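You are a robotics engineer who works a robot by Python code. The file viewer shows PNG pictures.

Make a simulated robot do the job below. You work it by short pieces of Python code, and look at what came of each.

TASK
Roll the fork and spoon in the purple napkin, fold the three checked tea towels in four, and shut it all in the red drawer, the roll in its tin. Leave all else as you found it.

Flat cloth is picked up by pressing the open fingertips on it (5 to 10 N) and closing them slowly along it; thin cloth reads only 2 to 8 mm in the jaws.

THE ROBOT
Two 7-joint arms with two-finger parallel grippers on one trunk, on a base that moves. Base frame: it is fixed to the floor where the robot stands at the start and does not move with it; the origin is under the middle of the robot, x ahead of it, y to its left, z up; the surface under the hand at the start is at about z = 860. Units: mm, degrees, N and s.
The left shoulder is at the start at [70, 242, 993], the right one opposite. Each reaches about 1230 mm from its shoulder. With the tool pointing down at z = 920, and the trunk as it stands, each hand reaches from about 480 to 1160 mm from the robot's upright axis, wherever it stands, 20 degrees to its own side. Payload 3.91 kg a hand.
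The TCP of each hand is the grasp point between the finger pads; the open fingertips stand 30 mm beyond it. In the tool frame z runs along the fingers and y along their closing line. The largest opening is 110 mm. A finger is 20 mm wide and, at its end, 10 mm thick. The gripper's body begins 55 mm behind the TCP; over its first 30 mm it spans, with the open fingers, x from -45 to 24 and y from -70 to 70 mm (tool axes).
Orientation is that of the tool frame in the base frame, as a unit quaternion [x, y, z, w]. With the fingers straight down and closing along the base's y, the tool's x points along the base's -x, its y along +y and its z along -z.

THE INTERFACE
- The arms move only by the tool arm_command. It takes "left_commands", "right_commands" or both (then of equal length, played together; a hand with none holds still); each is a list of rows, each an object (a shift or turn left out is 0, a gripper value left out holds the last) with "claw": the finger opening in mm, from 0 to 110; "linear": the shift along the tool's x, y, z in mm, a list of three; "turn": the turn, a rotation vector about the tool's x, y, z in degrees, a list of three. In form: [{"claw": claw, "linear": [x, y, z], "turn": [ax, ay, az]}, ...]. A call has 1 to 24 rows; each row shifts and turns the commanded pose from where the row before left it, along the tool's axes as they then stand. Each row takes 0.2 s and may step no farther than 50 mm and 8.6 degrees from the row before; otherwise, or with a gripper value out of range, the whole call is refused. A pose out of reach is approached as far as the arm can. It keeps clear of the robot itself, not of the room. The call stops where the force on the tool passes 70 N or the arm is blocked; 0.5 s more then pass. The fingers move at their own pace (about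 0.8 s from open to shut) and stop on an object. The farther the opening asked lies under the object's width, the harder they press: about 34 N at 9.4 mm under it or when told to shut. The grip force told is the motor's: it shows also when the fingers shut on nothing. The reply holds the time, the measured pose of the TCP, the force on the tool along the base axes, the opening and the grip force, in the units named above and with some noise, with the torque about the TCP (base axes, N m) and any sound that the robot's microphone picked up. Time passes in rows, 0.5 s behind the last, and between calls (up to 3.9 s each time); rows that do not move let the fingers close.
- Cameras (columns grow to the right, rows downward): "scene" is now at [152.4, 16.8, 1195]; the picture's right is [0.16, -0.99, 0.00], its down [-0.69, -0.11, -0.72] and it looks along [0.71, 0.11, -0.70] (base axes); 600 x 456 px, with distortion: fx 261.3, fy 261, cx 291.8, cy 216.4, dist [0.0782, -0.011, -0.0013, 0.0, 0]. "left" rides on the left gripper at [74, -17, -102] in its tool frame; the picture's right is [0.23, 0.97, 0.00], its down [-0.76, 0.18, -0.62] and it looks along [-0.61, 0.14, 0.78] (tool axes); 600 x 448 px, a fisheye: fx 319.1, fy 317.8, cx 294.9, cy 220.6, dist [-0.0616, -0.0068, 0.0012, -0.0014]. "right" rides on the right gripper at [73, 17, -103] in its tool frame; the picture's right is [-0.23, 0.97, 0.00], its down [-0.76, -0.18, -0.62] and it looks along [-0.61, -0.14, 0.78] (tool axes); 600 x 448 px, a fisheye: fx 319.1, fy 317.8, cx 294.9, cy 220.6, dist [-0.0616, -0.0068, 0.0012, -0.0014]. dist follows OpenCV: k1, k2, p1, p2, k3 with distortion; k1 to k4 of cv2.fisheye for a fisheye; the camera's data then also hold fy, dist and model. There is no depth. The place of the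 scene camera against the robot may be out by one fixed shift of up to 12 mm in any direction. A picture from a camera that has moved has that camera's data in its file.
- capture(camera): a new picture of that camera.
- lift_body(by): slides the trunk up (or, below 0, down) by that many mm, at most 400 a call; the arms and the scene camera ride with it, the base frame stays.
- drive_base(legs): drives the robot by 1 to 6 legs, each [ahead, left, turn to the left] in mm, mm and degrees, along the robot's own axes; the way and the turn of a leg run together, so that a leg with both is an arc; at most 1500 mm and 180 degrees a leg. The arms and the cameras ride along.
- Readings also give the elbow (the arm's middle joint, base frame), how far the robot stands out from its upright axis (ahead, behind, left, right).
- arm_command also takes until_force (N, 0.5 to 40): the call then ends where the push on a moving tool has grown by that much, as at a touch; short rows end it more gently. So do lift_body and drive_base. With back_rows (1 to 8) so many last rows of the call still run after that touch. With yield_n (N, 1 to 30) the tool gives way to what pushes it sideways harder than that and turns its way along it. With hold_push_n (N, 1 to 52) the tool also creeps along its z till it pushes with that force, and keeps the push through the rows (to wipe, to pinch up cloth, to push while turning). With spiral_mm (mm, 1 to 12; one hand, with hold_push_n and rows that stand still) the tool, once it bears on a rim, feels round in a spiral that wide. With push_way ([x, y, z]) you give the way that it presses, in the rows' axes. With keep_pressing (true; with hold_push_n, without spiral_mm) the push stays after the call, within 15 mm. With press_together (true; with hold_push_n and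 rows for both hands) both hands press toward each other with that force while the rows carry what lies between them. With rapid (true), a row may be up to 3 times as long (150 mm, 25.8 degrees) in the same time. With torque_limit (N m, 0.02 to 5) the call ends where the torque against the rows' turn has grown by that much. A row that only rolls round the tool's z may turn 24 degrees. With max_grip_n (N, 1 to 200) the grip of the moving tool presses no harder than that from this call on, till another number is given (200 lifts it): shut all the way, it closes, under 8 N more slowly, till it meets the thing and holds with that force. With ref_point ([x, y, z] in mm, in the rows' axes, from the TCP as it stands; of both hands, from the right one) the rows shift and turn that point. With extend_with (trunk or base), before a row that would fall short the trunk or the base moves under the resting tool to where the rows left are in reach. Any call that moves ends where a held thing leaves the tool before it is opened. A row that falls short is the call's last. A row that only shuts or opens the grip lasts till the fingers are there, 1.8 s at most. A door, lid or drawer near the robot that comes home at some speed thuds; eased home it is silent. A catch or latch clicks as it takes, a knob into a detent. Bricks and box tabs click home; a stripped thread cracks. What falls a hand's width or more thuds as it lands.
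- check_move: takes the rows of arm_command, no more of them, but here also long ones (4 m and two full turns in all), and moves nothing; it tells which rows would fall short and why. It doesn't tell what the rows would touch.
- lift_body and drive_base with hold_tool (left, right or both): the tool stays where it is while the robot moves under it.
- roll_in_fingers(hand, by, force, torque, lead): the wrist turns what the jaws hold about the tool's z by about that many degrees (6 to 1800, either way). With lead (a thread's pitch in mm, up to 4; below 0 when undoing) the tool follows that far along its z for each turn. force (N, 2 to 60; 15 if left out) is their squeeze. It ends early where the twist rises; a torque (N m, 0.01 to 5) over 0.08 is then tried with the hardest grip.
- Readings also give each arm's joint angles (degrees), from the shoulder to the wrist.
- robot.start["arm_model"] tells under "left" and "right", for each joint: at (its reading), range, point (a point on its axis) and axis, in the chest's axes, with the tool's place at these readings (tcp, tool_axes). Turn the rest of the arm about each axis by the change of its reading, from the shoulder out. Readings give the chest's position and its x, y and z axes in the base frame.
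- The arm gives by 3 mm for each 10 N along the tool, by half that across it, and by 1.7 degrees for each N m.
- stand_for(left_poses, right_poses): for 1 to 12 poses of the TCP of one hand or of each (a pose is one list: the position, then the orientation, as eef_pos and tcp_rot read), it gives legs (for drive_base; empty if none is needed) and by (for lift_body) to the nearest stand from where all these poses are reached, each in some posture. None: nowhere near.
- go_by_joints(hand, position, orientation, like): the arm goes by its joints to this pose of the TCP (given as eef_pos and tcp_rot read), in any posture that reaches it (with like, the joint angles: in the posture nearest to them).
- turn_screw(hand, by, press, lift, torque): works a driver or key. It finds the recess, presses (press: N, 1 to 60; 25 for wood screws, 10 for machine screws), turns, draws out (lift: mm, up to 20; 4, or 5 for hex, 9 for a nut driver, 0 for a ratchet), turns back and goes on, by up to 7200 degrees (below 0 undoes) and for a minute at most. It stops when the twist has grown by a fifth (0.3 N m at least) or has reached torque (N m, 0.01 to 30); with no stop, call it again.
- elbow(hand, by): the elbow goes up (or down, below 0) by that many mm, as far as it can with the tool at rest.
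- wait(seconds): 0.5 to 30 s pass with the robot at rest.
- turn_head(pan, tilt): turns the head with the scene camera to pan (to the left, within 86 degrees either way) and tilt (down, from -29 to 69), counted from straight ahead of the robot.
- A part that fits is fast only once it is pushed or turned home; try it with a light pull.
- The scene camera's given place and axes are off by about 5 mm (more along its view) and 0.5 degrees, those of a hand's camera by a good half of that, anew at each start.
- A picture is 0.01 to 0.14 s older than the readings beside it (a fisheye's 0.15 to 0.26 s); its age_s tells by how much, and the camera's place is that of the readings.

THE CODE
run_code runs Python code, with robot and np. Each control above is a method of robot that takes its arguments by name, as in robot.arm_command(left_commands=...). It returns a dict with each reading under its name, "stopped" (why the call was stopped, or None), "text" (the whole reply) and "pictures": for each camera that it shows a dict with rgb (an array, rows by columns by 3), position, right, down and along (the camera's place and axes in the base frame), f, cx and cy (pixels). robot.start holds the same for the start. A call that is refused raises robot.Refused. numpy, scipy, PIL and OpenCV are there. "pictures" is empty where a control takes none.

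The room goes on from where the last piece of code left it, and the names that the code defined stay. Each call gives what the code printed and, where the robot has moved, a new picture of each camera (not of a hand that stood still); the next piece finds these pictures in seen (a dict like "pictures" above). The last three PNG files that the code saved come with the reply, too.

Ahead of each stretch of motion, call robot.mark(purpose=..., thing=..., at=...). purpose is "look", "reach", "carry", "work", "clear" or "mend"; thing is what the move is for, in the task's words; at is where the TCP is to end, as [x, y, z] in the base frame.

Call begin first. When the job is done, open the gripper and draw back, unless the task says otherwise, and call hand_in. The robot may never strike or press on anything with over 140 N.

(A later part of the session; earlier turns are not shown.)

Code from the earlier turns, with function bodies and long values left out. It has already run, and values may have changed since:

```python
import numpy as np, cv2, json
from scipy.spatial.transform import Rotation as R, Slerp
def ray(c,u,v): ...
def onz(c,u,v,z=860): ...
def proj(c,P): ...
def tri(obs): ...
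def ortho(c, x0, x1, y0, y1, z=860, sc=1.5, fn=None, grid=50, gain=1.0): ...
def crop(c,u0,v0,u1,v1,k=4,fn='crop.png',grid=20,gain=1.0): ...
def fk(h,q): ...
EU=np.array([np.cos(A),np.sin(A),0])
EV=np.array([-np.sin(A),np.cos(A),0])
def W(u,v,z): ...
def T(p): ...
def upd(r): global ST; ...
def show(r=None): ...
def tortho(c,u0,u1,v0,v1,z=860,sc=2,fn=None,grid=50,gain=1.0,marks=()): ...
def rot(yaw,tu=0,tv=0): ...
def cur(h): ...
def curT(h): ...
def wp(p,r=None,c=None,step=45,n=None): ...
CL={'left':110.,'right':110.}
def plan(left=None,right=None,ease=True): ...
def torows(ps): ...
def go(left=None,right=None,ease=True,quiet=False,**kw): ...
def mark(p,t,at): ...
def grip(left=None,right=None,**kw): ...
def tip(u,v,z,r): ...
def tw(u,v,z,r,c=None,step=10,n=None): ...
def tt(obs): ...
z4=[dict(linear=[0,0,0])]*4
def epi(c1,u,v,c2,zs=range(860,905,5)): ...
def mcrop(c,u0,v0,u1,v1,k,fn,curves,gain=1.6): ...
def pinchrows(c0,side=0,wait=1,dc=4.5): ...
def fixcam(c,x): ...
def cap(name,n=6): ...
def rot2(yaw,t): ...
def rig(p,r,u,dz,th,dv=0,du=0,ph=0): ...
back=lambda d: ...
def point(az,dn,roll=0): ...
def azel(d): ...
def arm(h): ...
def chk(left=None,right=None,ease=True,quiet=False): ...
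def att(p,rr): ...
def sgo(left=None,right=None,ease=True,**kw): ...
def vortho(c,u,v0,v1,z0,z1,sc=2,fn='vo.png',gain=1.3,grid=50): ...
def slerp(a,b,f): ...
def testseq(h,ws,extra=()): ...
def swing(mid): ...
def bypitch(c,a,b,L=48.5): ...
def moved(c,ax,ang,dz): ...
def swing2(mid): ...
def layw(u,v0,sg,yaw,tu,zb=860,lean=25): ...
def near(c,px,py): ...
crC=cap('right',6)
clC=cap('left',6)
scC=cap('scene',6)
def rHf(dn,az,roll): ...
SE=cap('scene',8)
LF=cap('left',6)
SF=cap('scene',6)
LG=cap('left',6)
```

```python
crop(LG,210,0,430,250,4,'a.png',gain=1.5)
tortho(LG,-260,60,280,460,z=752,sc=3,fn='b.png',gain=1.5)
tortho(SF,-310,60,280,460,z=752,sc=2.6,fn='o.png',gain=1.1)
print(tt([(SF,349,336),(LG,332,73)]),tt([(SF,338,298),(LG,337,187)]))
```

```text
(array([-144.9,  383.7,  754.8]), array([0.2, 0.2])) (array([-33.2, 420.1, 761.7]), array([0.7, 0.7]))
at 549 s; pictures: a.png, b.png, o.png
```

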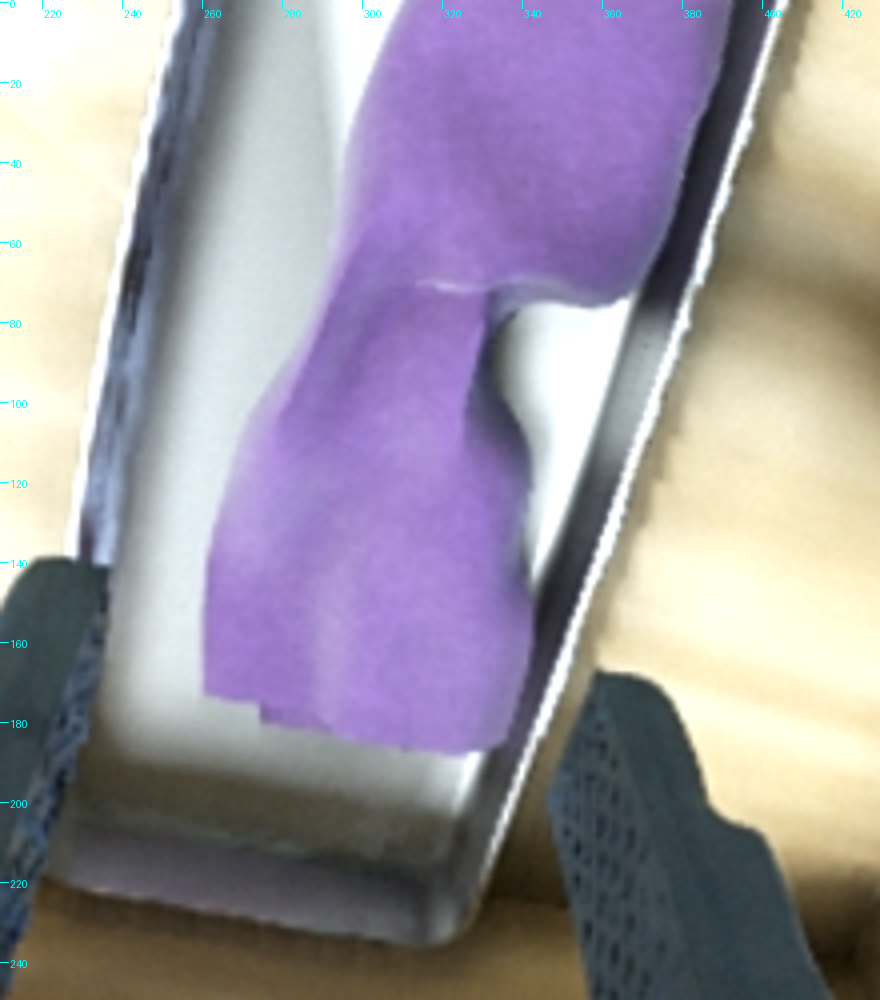

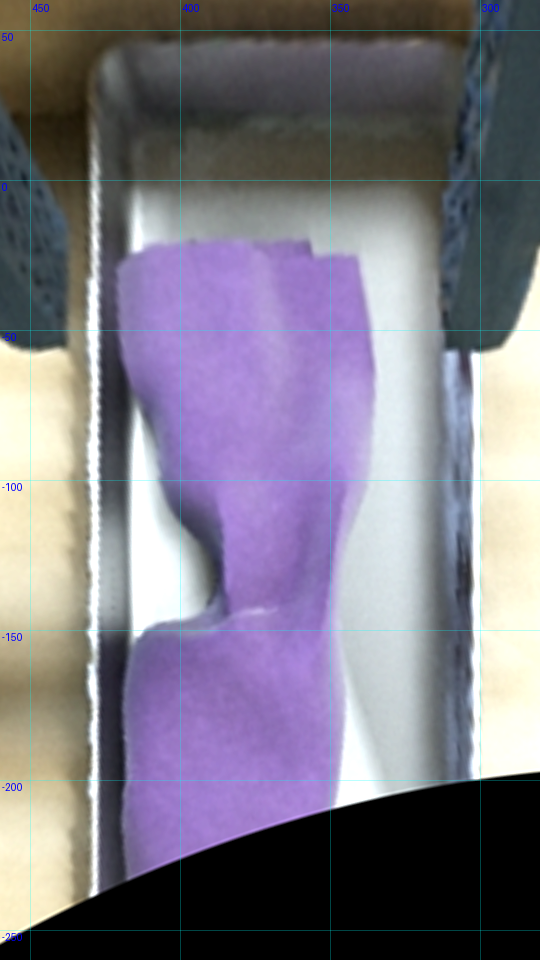

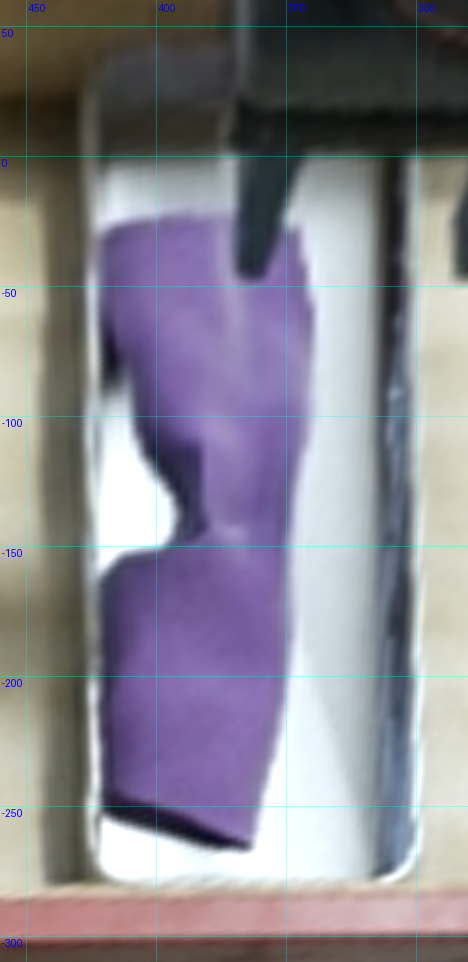

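```python
print('far corner',tt([(crC,345,52),(scC,440,228)]),'near corner',tt([(clC,208,55),(scC,458,268)]))
print('stripe at spine',tt([(crC,365,145),(clC,202,126)]),tt([(crC,354,103),(clC,208,170)]))
def yawr(a,r): return R.from_euler('z',np.radians(a))*r
def trail(P0,h0,segs,L=165,ds=6):
    """trailing point path: segs of (length, turn in degrees); gives tip points and headings"""
    P=np.array(P0,float);h=float(h0);out=[]
    for ln,tn in segs:
        n=max(1,int(np.ceil((ln+abs(np.radians(tn))*L)/22)))
        for i in range(n):
            hm=np.radians(h+tn/n/2);P=P+ln/n*np.array([np.cos(hm),np.sin(hm)]);h+=tn/n
            out.append((*(P+L*np.array([np.cos(np.radians(h)),np.sin(np.radians(h))])),h))
    return out
rG=rot(2,-12)
tg=trail((226,330),-88,[(55,0),(108,-92)])
print(np.round(tg).tolist())
ws=[tw(215,165,950,rG,step=45),tw(232,160,864,rG,step=45)]+[tw(u,v,878,yawr(h+88,rG),step=45) for u,v,h in tg]
rE=yawr(-92,rG)
ws+=[tw(-60,200,876,rE,step=45),tw(-190,200,752,rE,step=45)]
print(testseq('left',ws))
```

```text
far corner (array([308.4, 145.9, 859.1]), array([0.5, 0.5])) near corner (array([161.4, 137.1, 864.1]), array([0.9, 0.9]))
stripe at spine (array([223.3, 138.5, 873.7]), array([1.2, 1.2])) (array([269.2, 144.6, 877.9]), array([0.4, 0.4]))
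[[232.0, 147.0, -88.0], [233.0, 128.0, -88.0], [234.0, 110.0, -88.0], [218.0, 104.0, -93.0], [202.0, 99.0, -99.0], [185.0, 96.0, -104.0], [169.0, 95.0, -110.0], [152.0, 95.0, -115.0], [135.0, 96.0, -120.0], [118.0, 100.0, -126.0], [102.0, 104.0, -131.0], [87.0, 111.0, -137.0], [72.0, 118.0, -142.0], [58.0, 127.0, -148.0], [44.0, 138.0, -153.0], [32.0, 149.0, -158.0], [21.0, 162.0, -164.0], [11.0, 176.0, -169.0], [3.0, 190.0, -175.0], [-4.0, 205.0, -180.0]]
every row is in reach
at 549 s; pictures: scene
```

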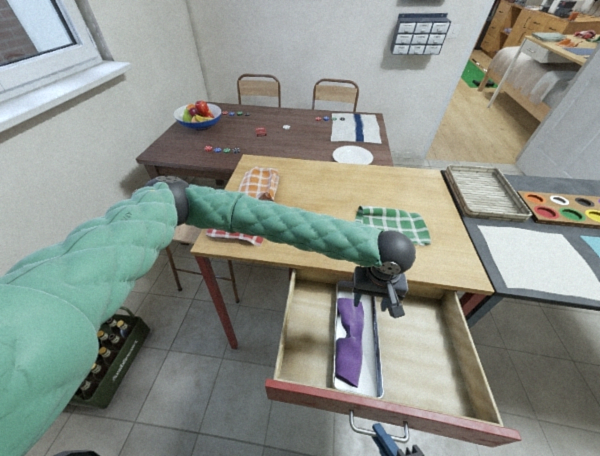

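```python
rG=rot(3,-12)
mark('reach','green checked tea towel',(229,154,894))
r=sgo([tw(150,190,935,rG,c=52,step=45),tw(230,154,905,rG,c=52,step=35),tw(235,154,867,rG,c=52,step=12)])
if not r['stopped']:
    r=upd(robot.arm_command(left_commands=z4[:2]+pinchrows(52,0.85,0,6),hold_push_n=5));show(r);CL['left']=0.
SF=cap('scene',4);crop(SF,330,170,470,270,7,'c.png',gain=1.1)
```

```text
left T [229.8 155.6 897.1] w 53.6 g 0.0 F [0.1, 0.0, -0.6] q [72, -10, -92, 52, 64, -75, 70]
right T [-362.3  316.5  787.5] w 9.9 g 34.0 F [1.8, 0.9, 0.3] q [-54, 23, -12, 136, -163, 21, 90]
left T [229.  175.1 894.4] w 2.9 g 8.6 F [1.1, -1.8, 5.3] q [72, -8, -92, 55, 63, -75, 70]
right T [-362.4  316.5  787.5] w 9.9 g 34.1 F [2.8, 1.0, 0.4] q [-54, 23, -12, 136, -163, 21, 90]
at 556 s; pictures: scene, left, c.png
```

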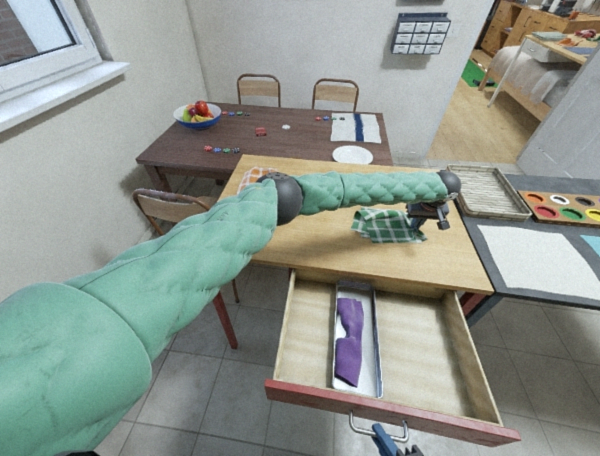

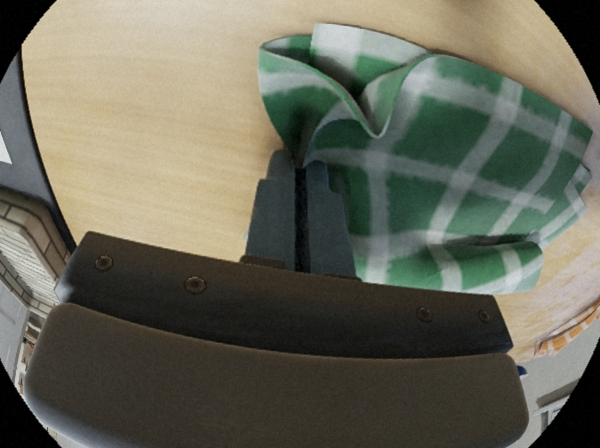

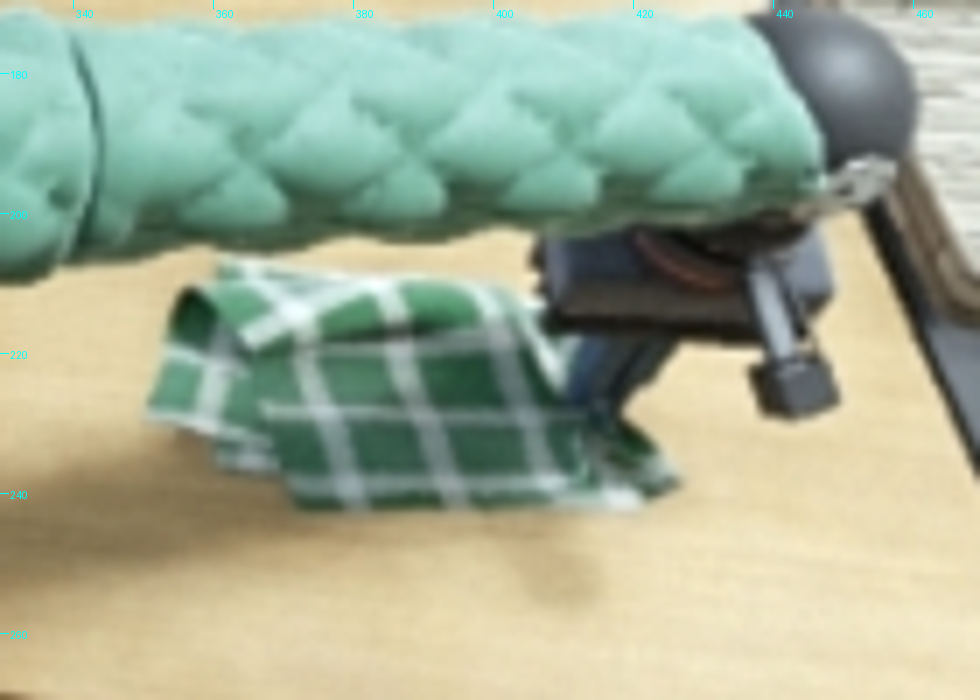

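```python
LH=cap('left',8);SF=cap('scene',8)
crop(LH,230,0,600,310,3,'a.png',gain=1.6)
tortho(SF,110,360,90,430,z=868,sc=3,fn='o.png',gain=1.2)
tortho(LH,110,360,90,430,z=868,sc=3,fn='b.png',gain=1.6)
```

```text
at 556 s; pictures: a.png, o.png, b.png
```

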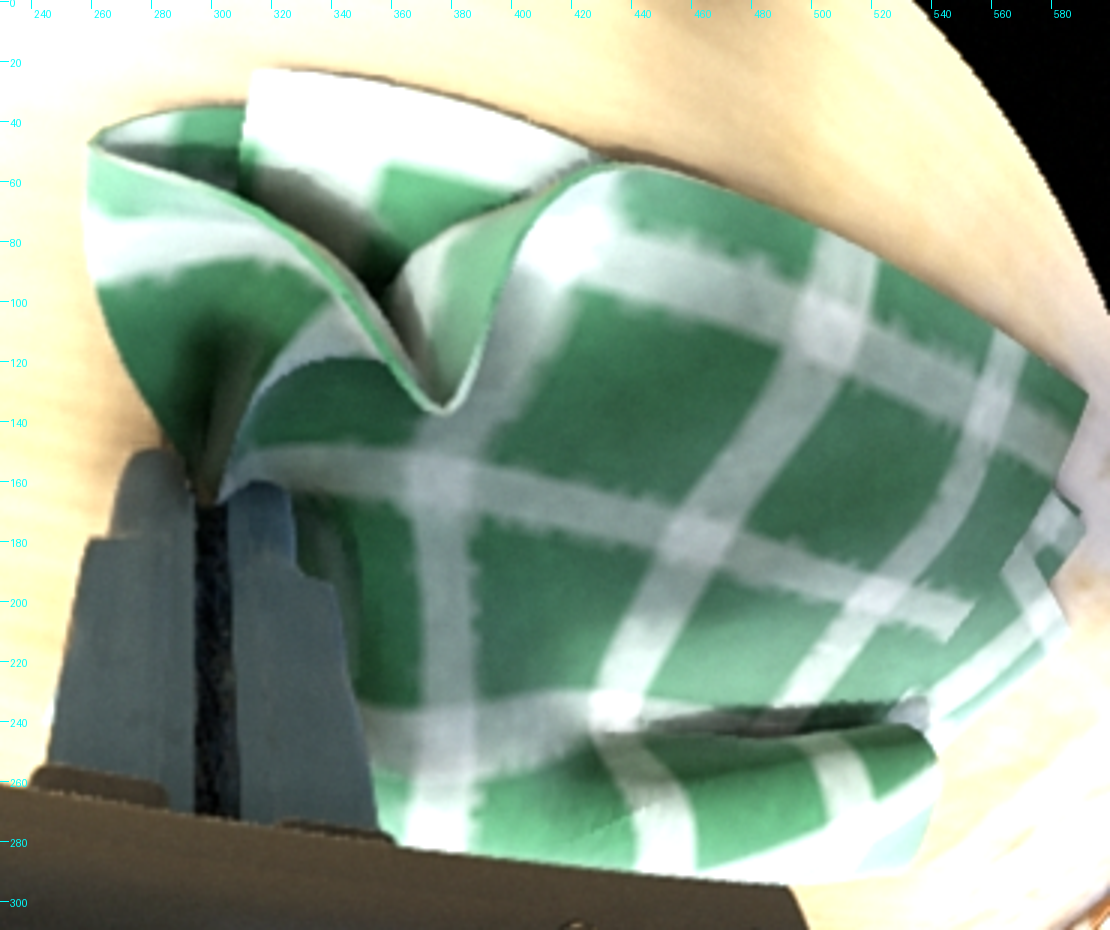

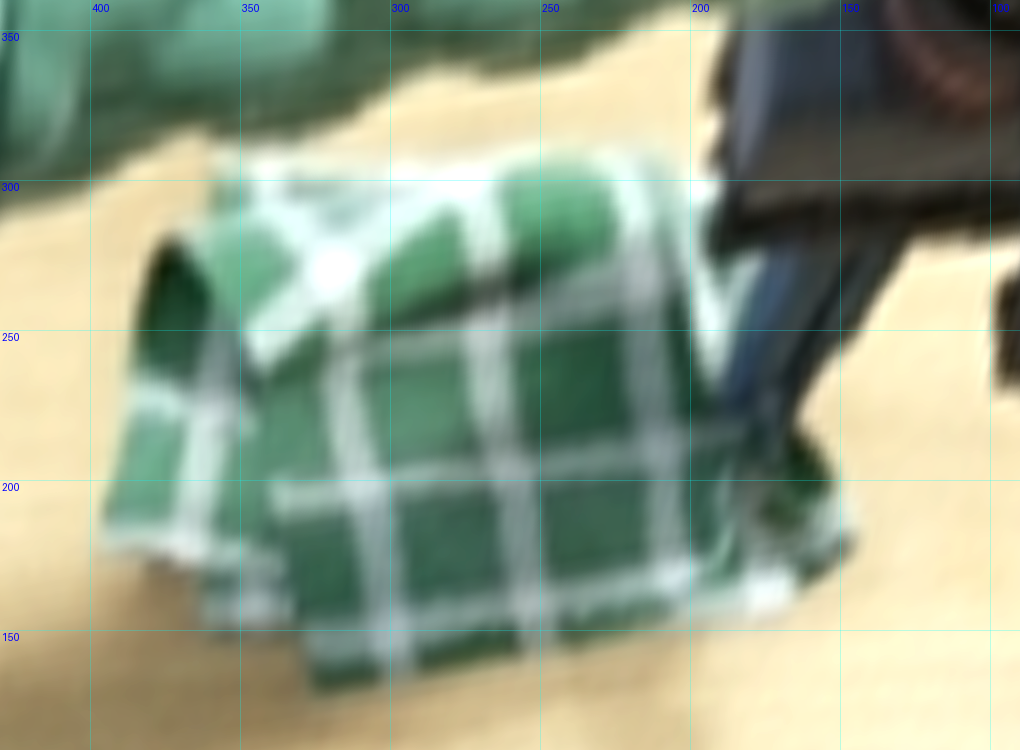

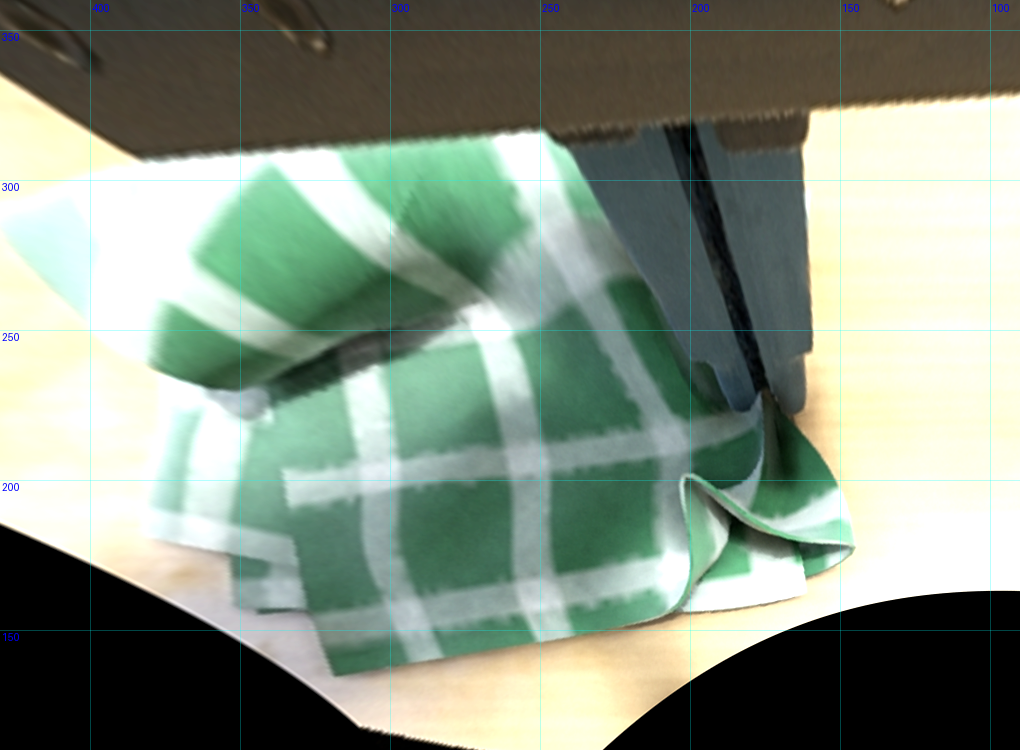

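```python
mark('mend','green checked tea towel',(175,270,975))
r=sgo([tw(235,175,868,rG,c=40,n=3),tw(233,180,900,rG,c=40,step=16),tw(180,270,950,rot(0,-12),c=30,step=35)])
LH=cap('left',8);SF=cap('scene',8)
crop(SF,330,170,470,270,7,'c.png',gain=1.1)
tortho(LH,110,360,90,430,z=866,sc=3,fn='b.png',gain=1.4)
```

```text
left T [174.4 271.2 977.4] w 29.4 g 0.0 F [0.0, 0.2, -0.7] q [76, 7, -90, 81, 65, -83, 76]
right T [-362.4  316.5  787.5] w 9.9 g 34.0 F [0.7, 0.2, 0.7] q [-54, 23, -12, 136, -163, 21, 90]
at 559 s; pictures: scene, left, c.png, b.png
```

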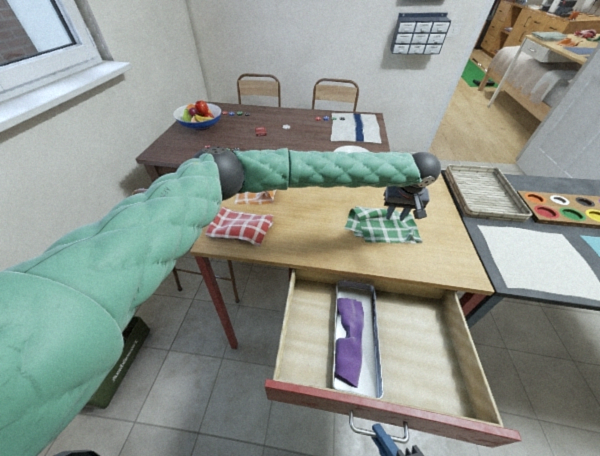

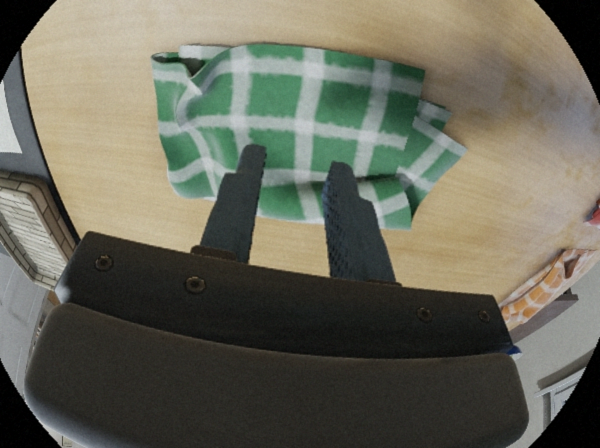

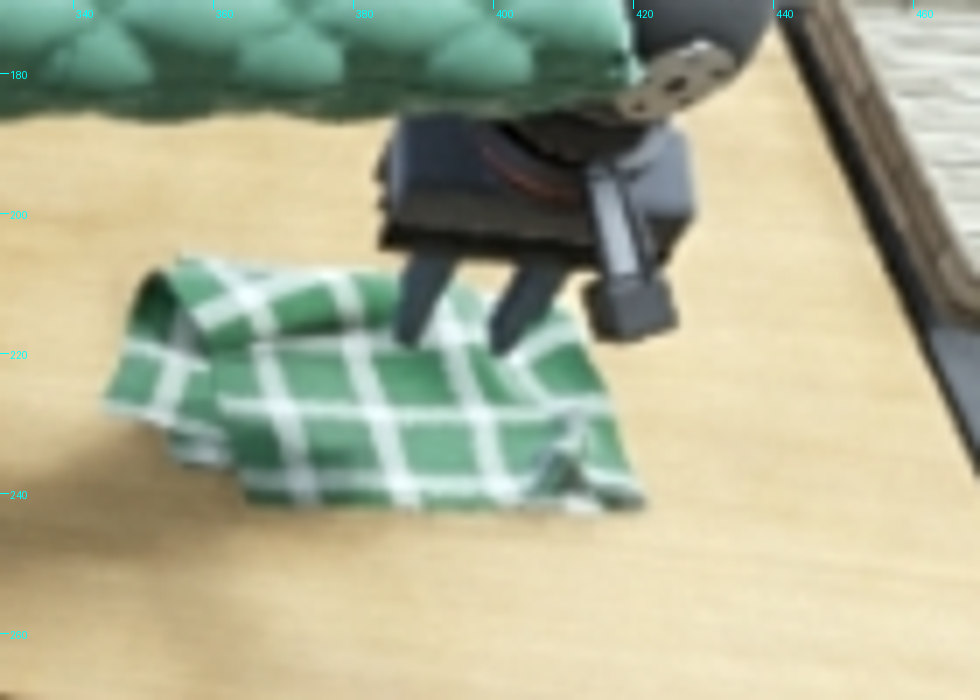

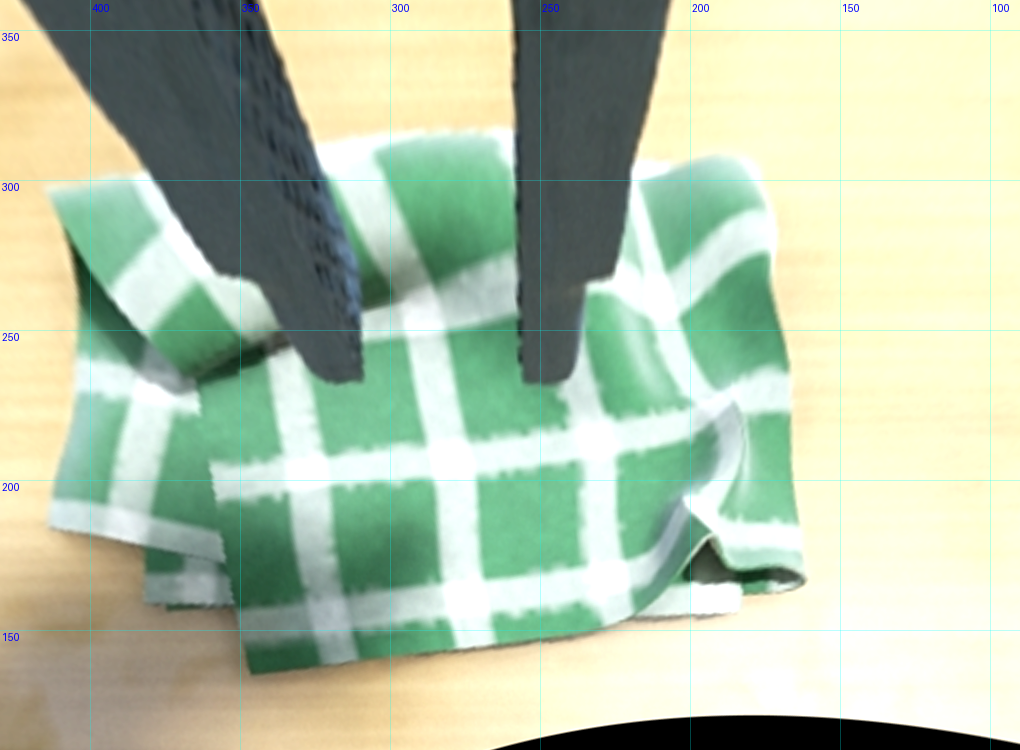

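```python
mark('mend','green checked tea towel',(147,374,891))
r=sgo([tw(148,330,885,rot(0),c=0,step=25),tw(147,332,865,rot(0),c=0,step=8)])
if not r['stopped']:
    r=upd(robot.arm_command(left_commands=z4[:3]+[dict(linear=[0,6,0])]*7,hold_push_n=3));show(r)
LH=cap('left',6);SF=cap('scene',8)
crop(SF,320,170,460,270,7,'c.png',gain=1.1)
tortho(SF,110,360,130,470,z=866,sc=3,fn='b.png',gain=1.1)
```

```text
left T [145.9 332.5 895.2] w 0.0 g 26.2 F [-0.1, 0.3, -1.0] q [70, 11, -90, 81, 71, -83, 71]
right T [-362.4  316.5  787.5] w 9.9 g 34.4 F [1.7, 1.7, 0.5] q [-54, 23, -12, 136, -163, 21, 90]
left T [146.2 373.7 891.5] w 0.0 g 25.9 F [0.5, -0.8, 1.8] q [70, 15, -90, 84, 71, -83, 70]
right T [-362.4  316.5  787.5] w 9.9 g 34.0 F [1.8, 1.3, 0.7] q [-54, 23, -12, 136, -163, 21, 90]
at 563 s; pictures: scene, left, c.png, b.png
```

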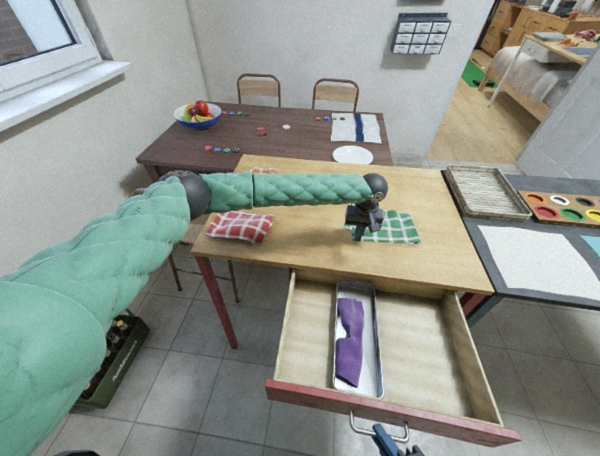

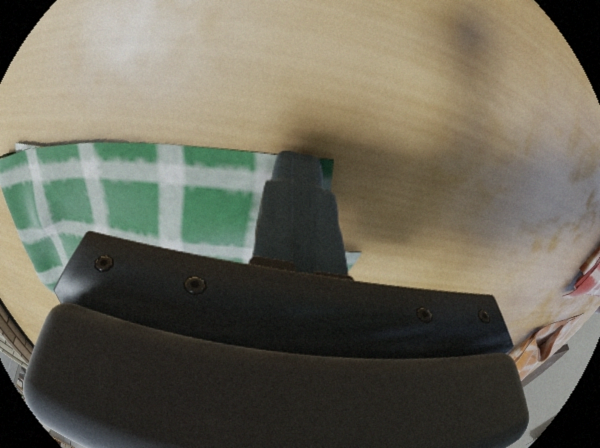

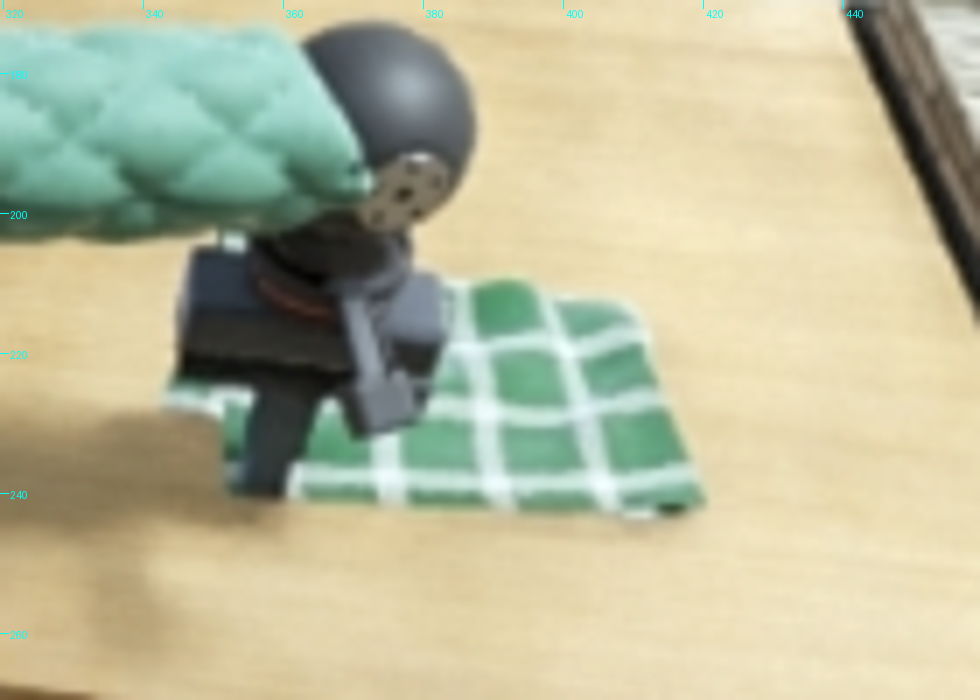

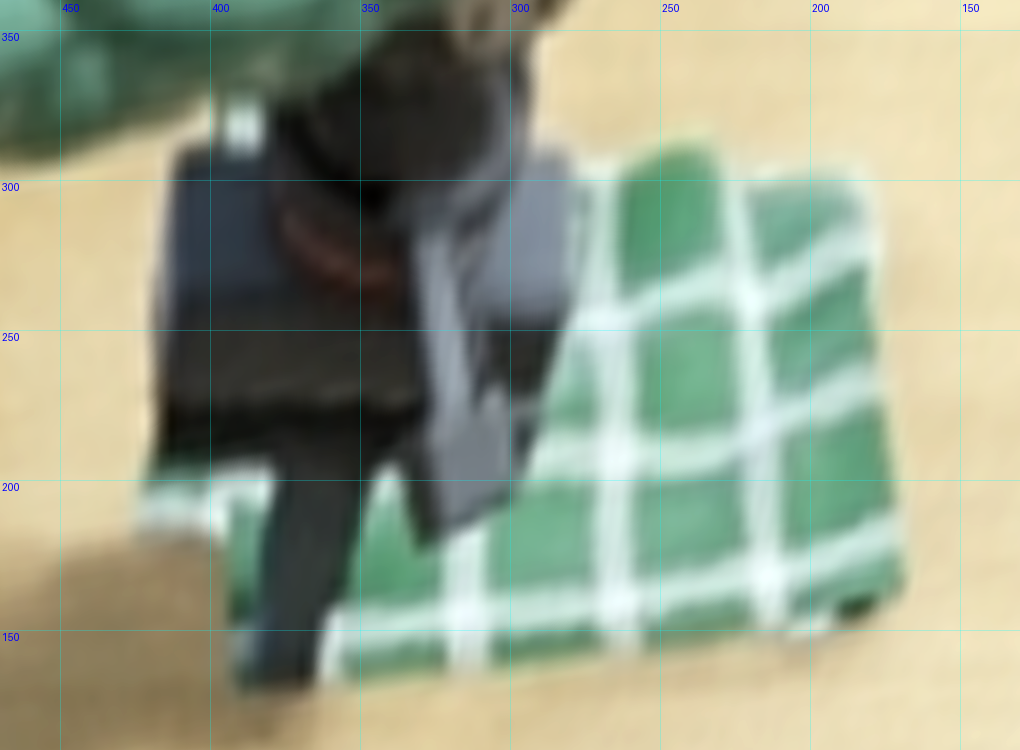

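```python
mark('mend','green checked tea towel',(200,420,965))
r=sgo([tw(147,374,880,rot(0),step=10),tw(200,425,935,rot(0),step=25)])
LH=cap('left',6);SF=cap('scene',8)
crop(SF,320,170,460,270,7,'c.png',gain=1.1)
tortho(LH,110,360,130,470,z=866,sc=3,fn='b.png',gain=1.4)
```

```text
left T [200.2 425.9 964.1] w 0.0 g 25.8 F [-0.1, -0.1, -0.9] q [74, 19, -87, 82, 75, -86, 64]
right T [-362.4  316.5  787.5] w 9.9 g 33.8 F [1.2, 1.7, 0.9] q [-54, 24, -12, 136, -163, 21, 90]
at 565 s; pictures: scene, left, c.png, b.png
```

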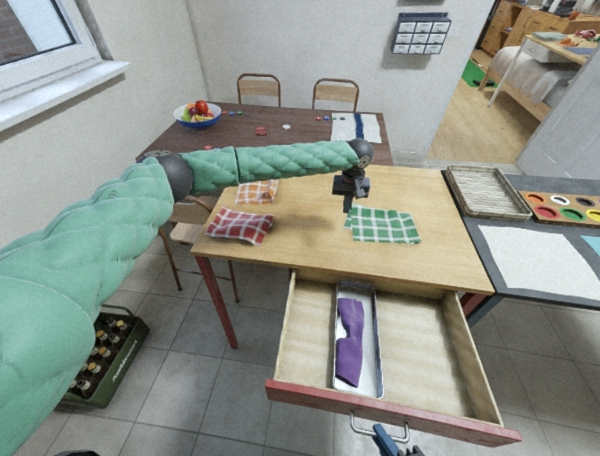

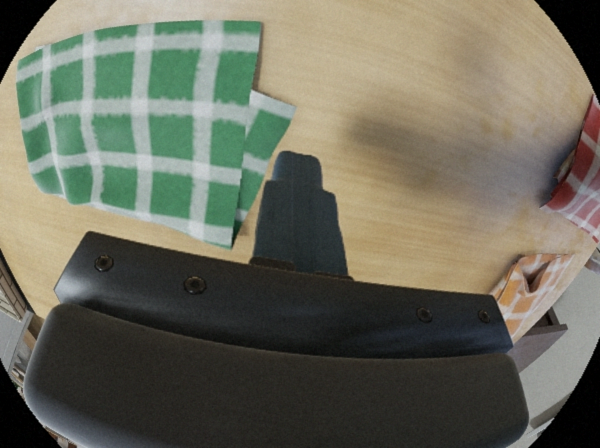

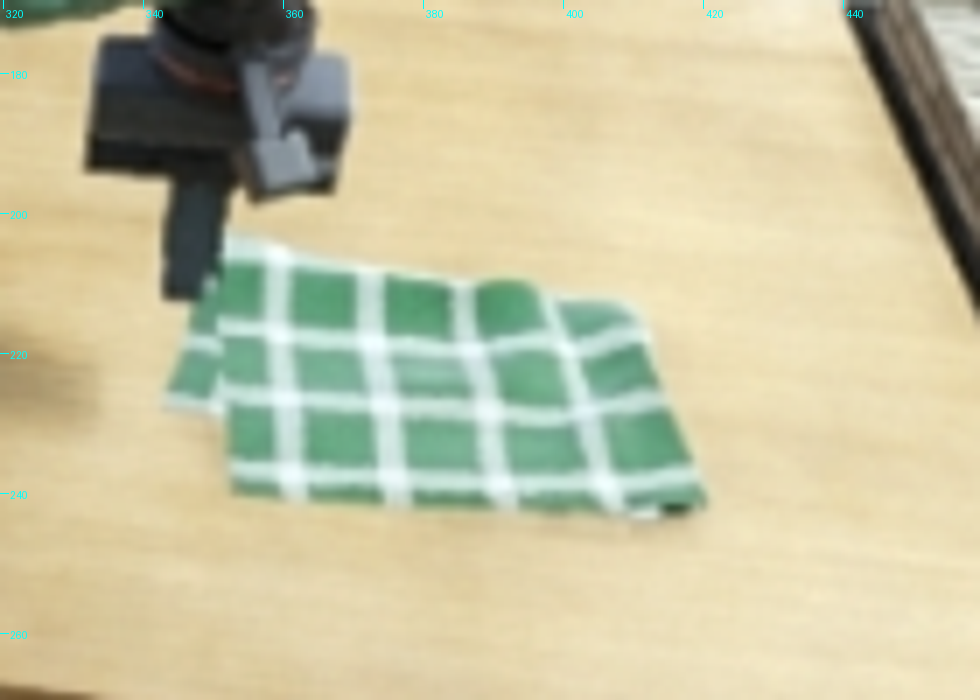

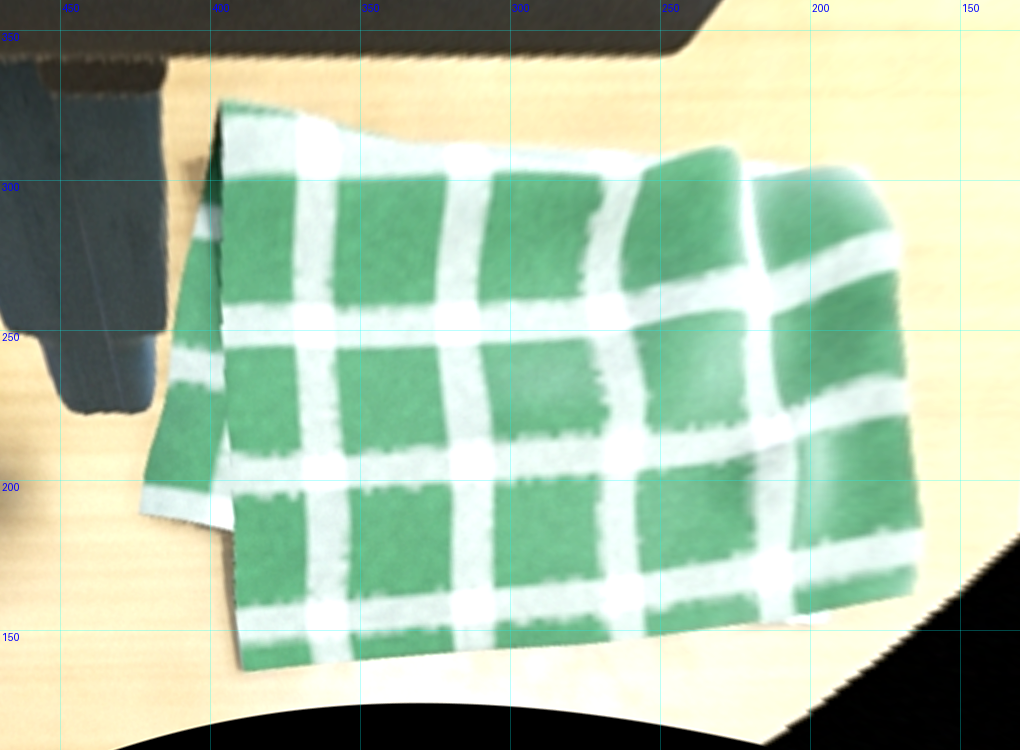

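```python
mark('mend','green checked tea towel',(168,404,891))
r=sgo([tw(202,412,880,rot(0),step=22),tw(202,411,865,rot(0),step=8)])
if not r['stopped']:
    # tool x points to -u, tool y to +v
    r=upd(robot.arm_command(left_commands=z4[:3]+[dict(linear=[6,-1.2,0])]*6,hold_push_n=3));show(r)
    r=sgo([tw(166,405,880,rot(0),step=10),tw(200,370,950,rot(-10),c=50,step=25)])
LH=cap('left',6);SF=cap('scene',8)
crop(SF,320,170,460,270,7,'c.png',gain=1.1)
tortho(LH,110,360,130,470,z=866,sc=3,fn='b.png',gain=1.4)
```

```text
left T [202.  411.  894.3] w 0.0 g 25.3 F [0.1, 0.3, -0.5] q [71, 16, -89, 78, 72, -82, 63]
right T [-362.4  316.5  787.5] w 9.9 g 34.3 F [0.9, -0.4, 0.4] q [-54, 23, -12, 136, -163, 21, 90]
left T [166.1 403.4 891.6] w 0.0 g 26.1 F [1.4, 0.0, 3.9] q [70, 17, -89, 83, 71, -83, 67]
right T [-362.4  316.5  787.5] w 9.9 g 33.9 F [1.1, 1.7, 1.4] q [-54, 24, -12, 136, -163, 21, 90]
left T [200.4 370.2 978.7] w 50.4 g 0.2 F [0.4, 0.2, -1.0] q [75, 14, -86, 79, 76, -87, 55]
right T [-362.4  316.5  787.5] w 9.9 g 33.7 F [2.2, 1.3, -0.3] q [-54, 23, -12, 136, -163, 21, 90]
at 571 s; pictures: scene, left, c.png, b.png
```

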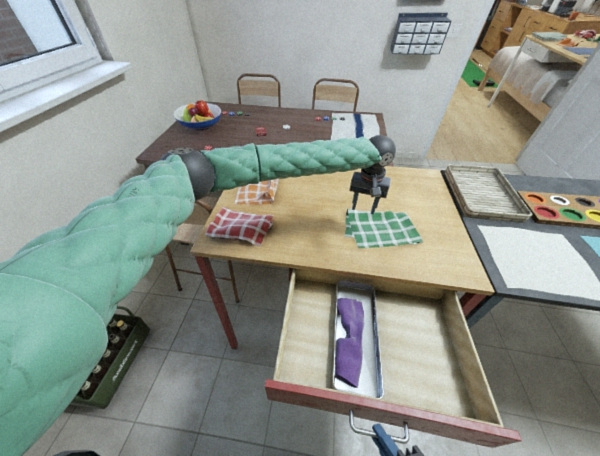

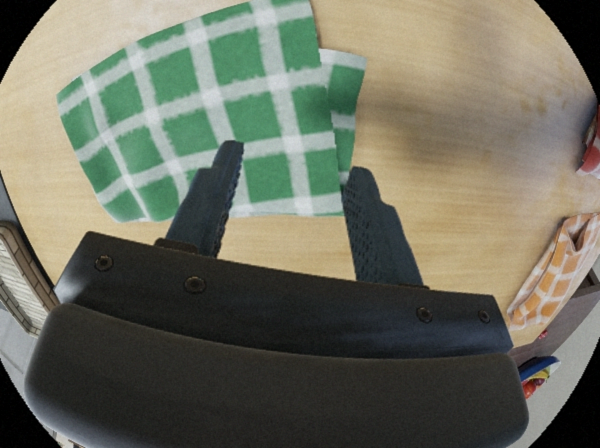

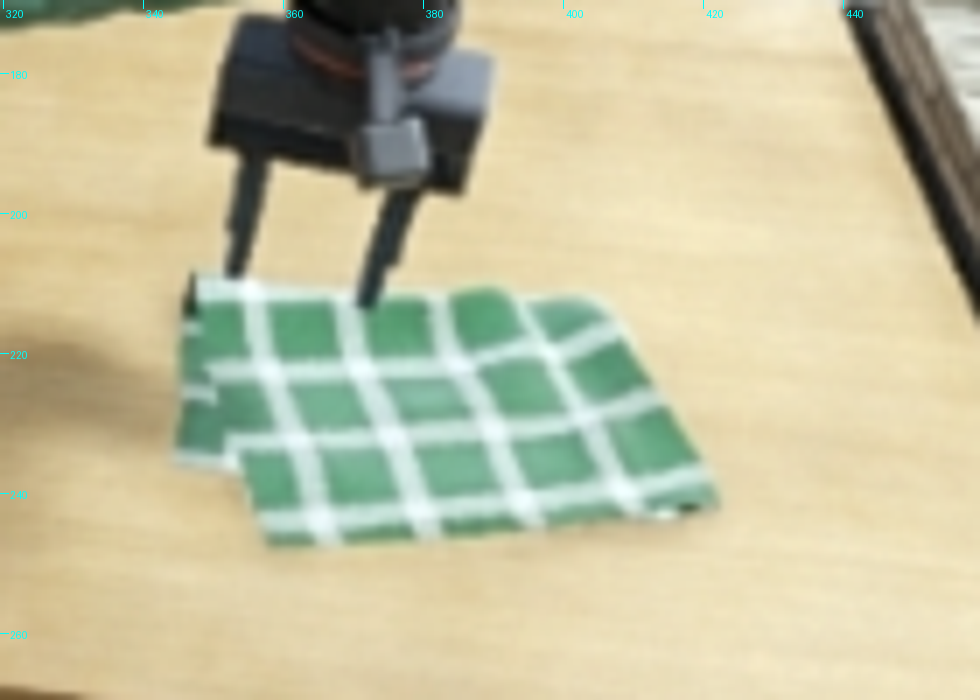

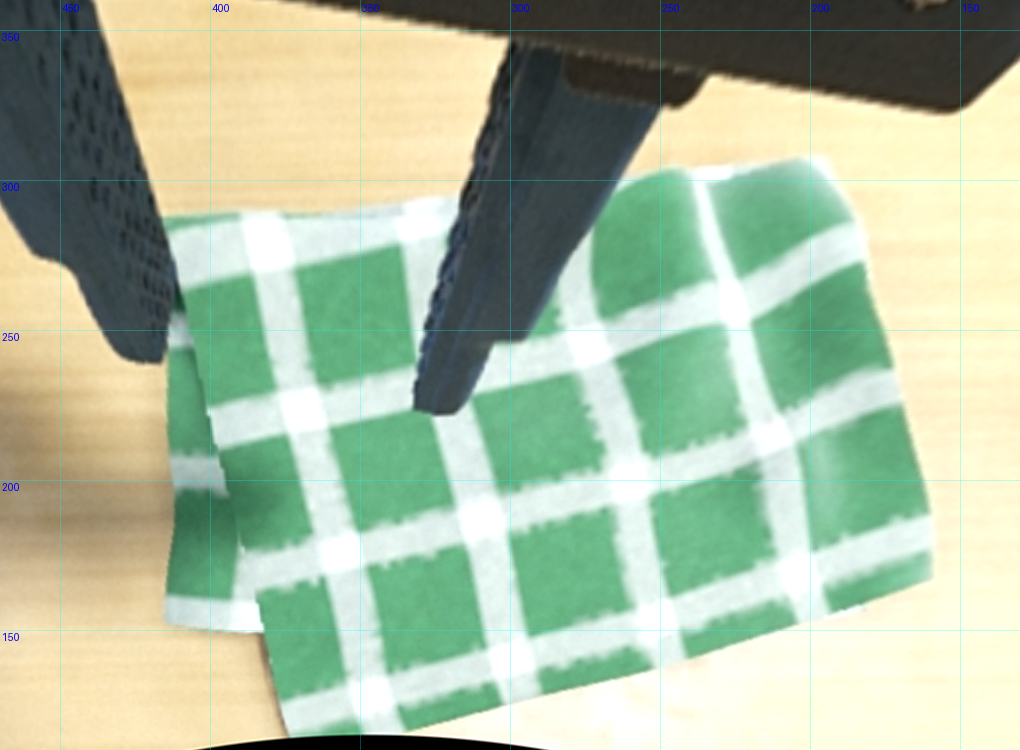

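```python
P1=np.array([123.,358.]);P2=np.array([166.,402.]);P2e=np.array([133.,392.])
def two(Pa,Pb):
    d=Pb-Pa;return (Pa+Pb)/2,-np.degrees(np.arctan2(d[0],d[1])),np.linalg.norm(d)-10
m,y,o=two(P1,P2);print(m,y,o,two(P1,P2e))
mark('mend','green checked tea towel',(128,375,891))
r=sgo([tw(*m,885,rot(y),c=o,step=25),tw(*m,865,rot(y),c=o,step=8)])
if not r['stopped']:
    rows=z4[:3];prev=(m,y,o)
    for k in range(1,7):
        m2,y2,o2=two(P1,P2+(P2e-P2)*k/6)
        d=rot(prev[1]).inv().apply(EU*(m2-prev[0])[0]+EV*(m2-prev[0])[1])
        rows=rows+[dict(linear=[float(d[0]),float(d[1]),0],turn=[0,0,float(-(y2-prev[1]))],claw=float(o2))];prev=(m2,y2,o2)
    r=upd(robot.arm_command(left_commands=rows+z4[:1],hold_push_n=6));show(r);CL['left']=prev[2]
    r=sgo([tw(*prev[0],880,rot(prev[1]),step=10),tw(195,320,945,rot(10),c=80,step=25)])
LH=cap('left',6);SF=cap('scene',8)
crop(SF,320,170,460,270,7,'c.png',gain=1.1)
tortho(LH,80,340,130,470,z=866,sc=3,fn='b.png',gain=1.4)
tortho(SF,80,340,130,470,z=866,sc=3,fn='o.png',gain=1.1)
```

```text
[144.5 380. ] -44.3414568224364 51.5223536610881 (array([128., 375.]), np.float64(-16.389540334034784), np.float64(25.4400902933387))
left T [144.2 380.8 894.5] w 50.4 g 0.0 F [0.0, 0.1, -0.7] q [72, 16, -92, 85, 72, -82, 26]
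right T [-362.4  316.5  787.5] w 9.9 g 34.1 F [0.2, -0.5, 1.4] q [-54, 23, -12, 136, -163, 21, 90]
left T [128.4 375.7 892. ] w 25.1 g 0.4 F [2.2, -0.5, 6.7] q [69, 16, -89, 87, 69, -84, 55]
right T [-362.4  316.5  787.5] w 9.9 g 34.1 F [2.1, 1.0, 0.6] q [-54, 23, -12, 136, -163, 21, 90]
left T [194.5 319.3 970.9] w 80.0 g 0.0 F [-0.1, 0.2, -0.6] q [72, 8, -83, 76, 72, -89, 76]
right T [-362.4  316.5  787.5] w 9.9 g 34.1 F [1.9, 1.3, -0.1] q [-54, 23, -12, 136, -163, 21, 90]
at 578 s; pictures: scene, left, c.png, b.png, o.png
```

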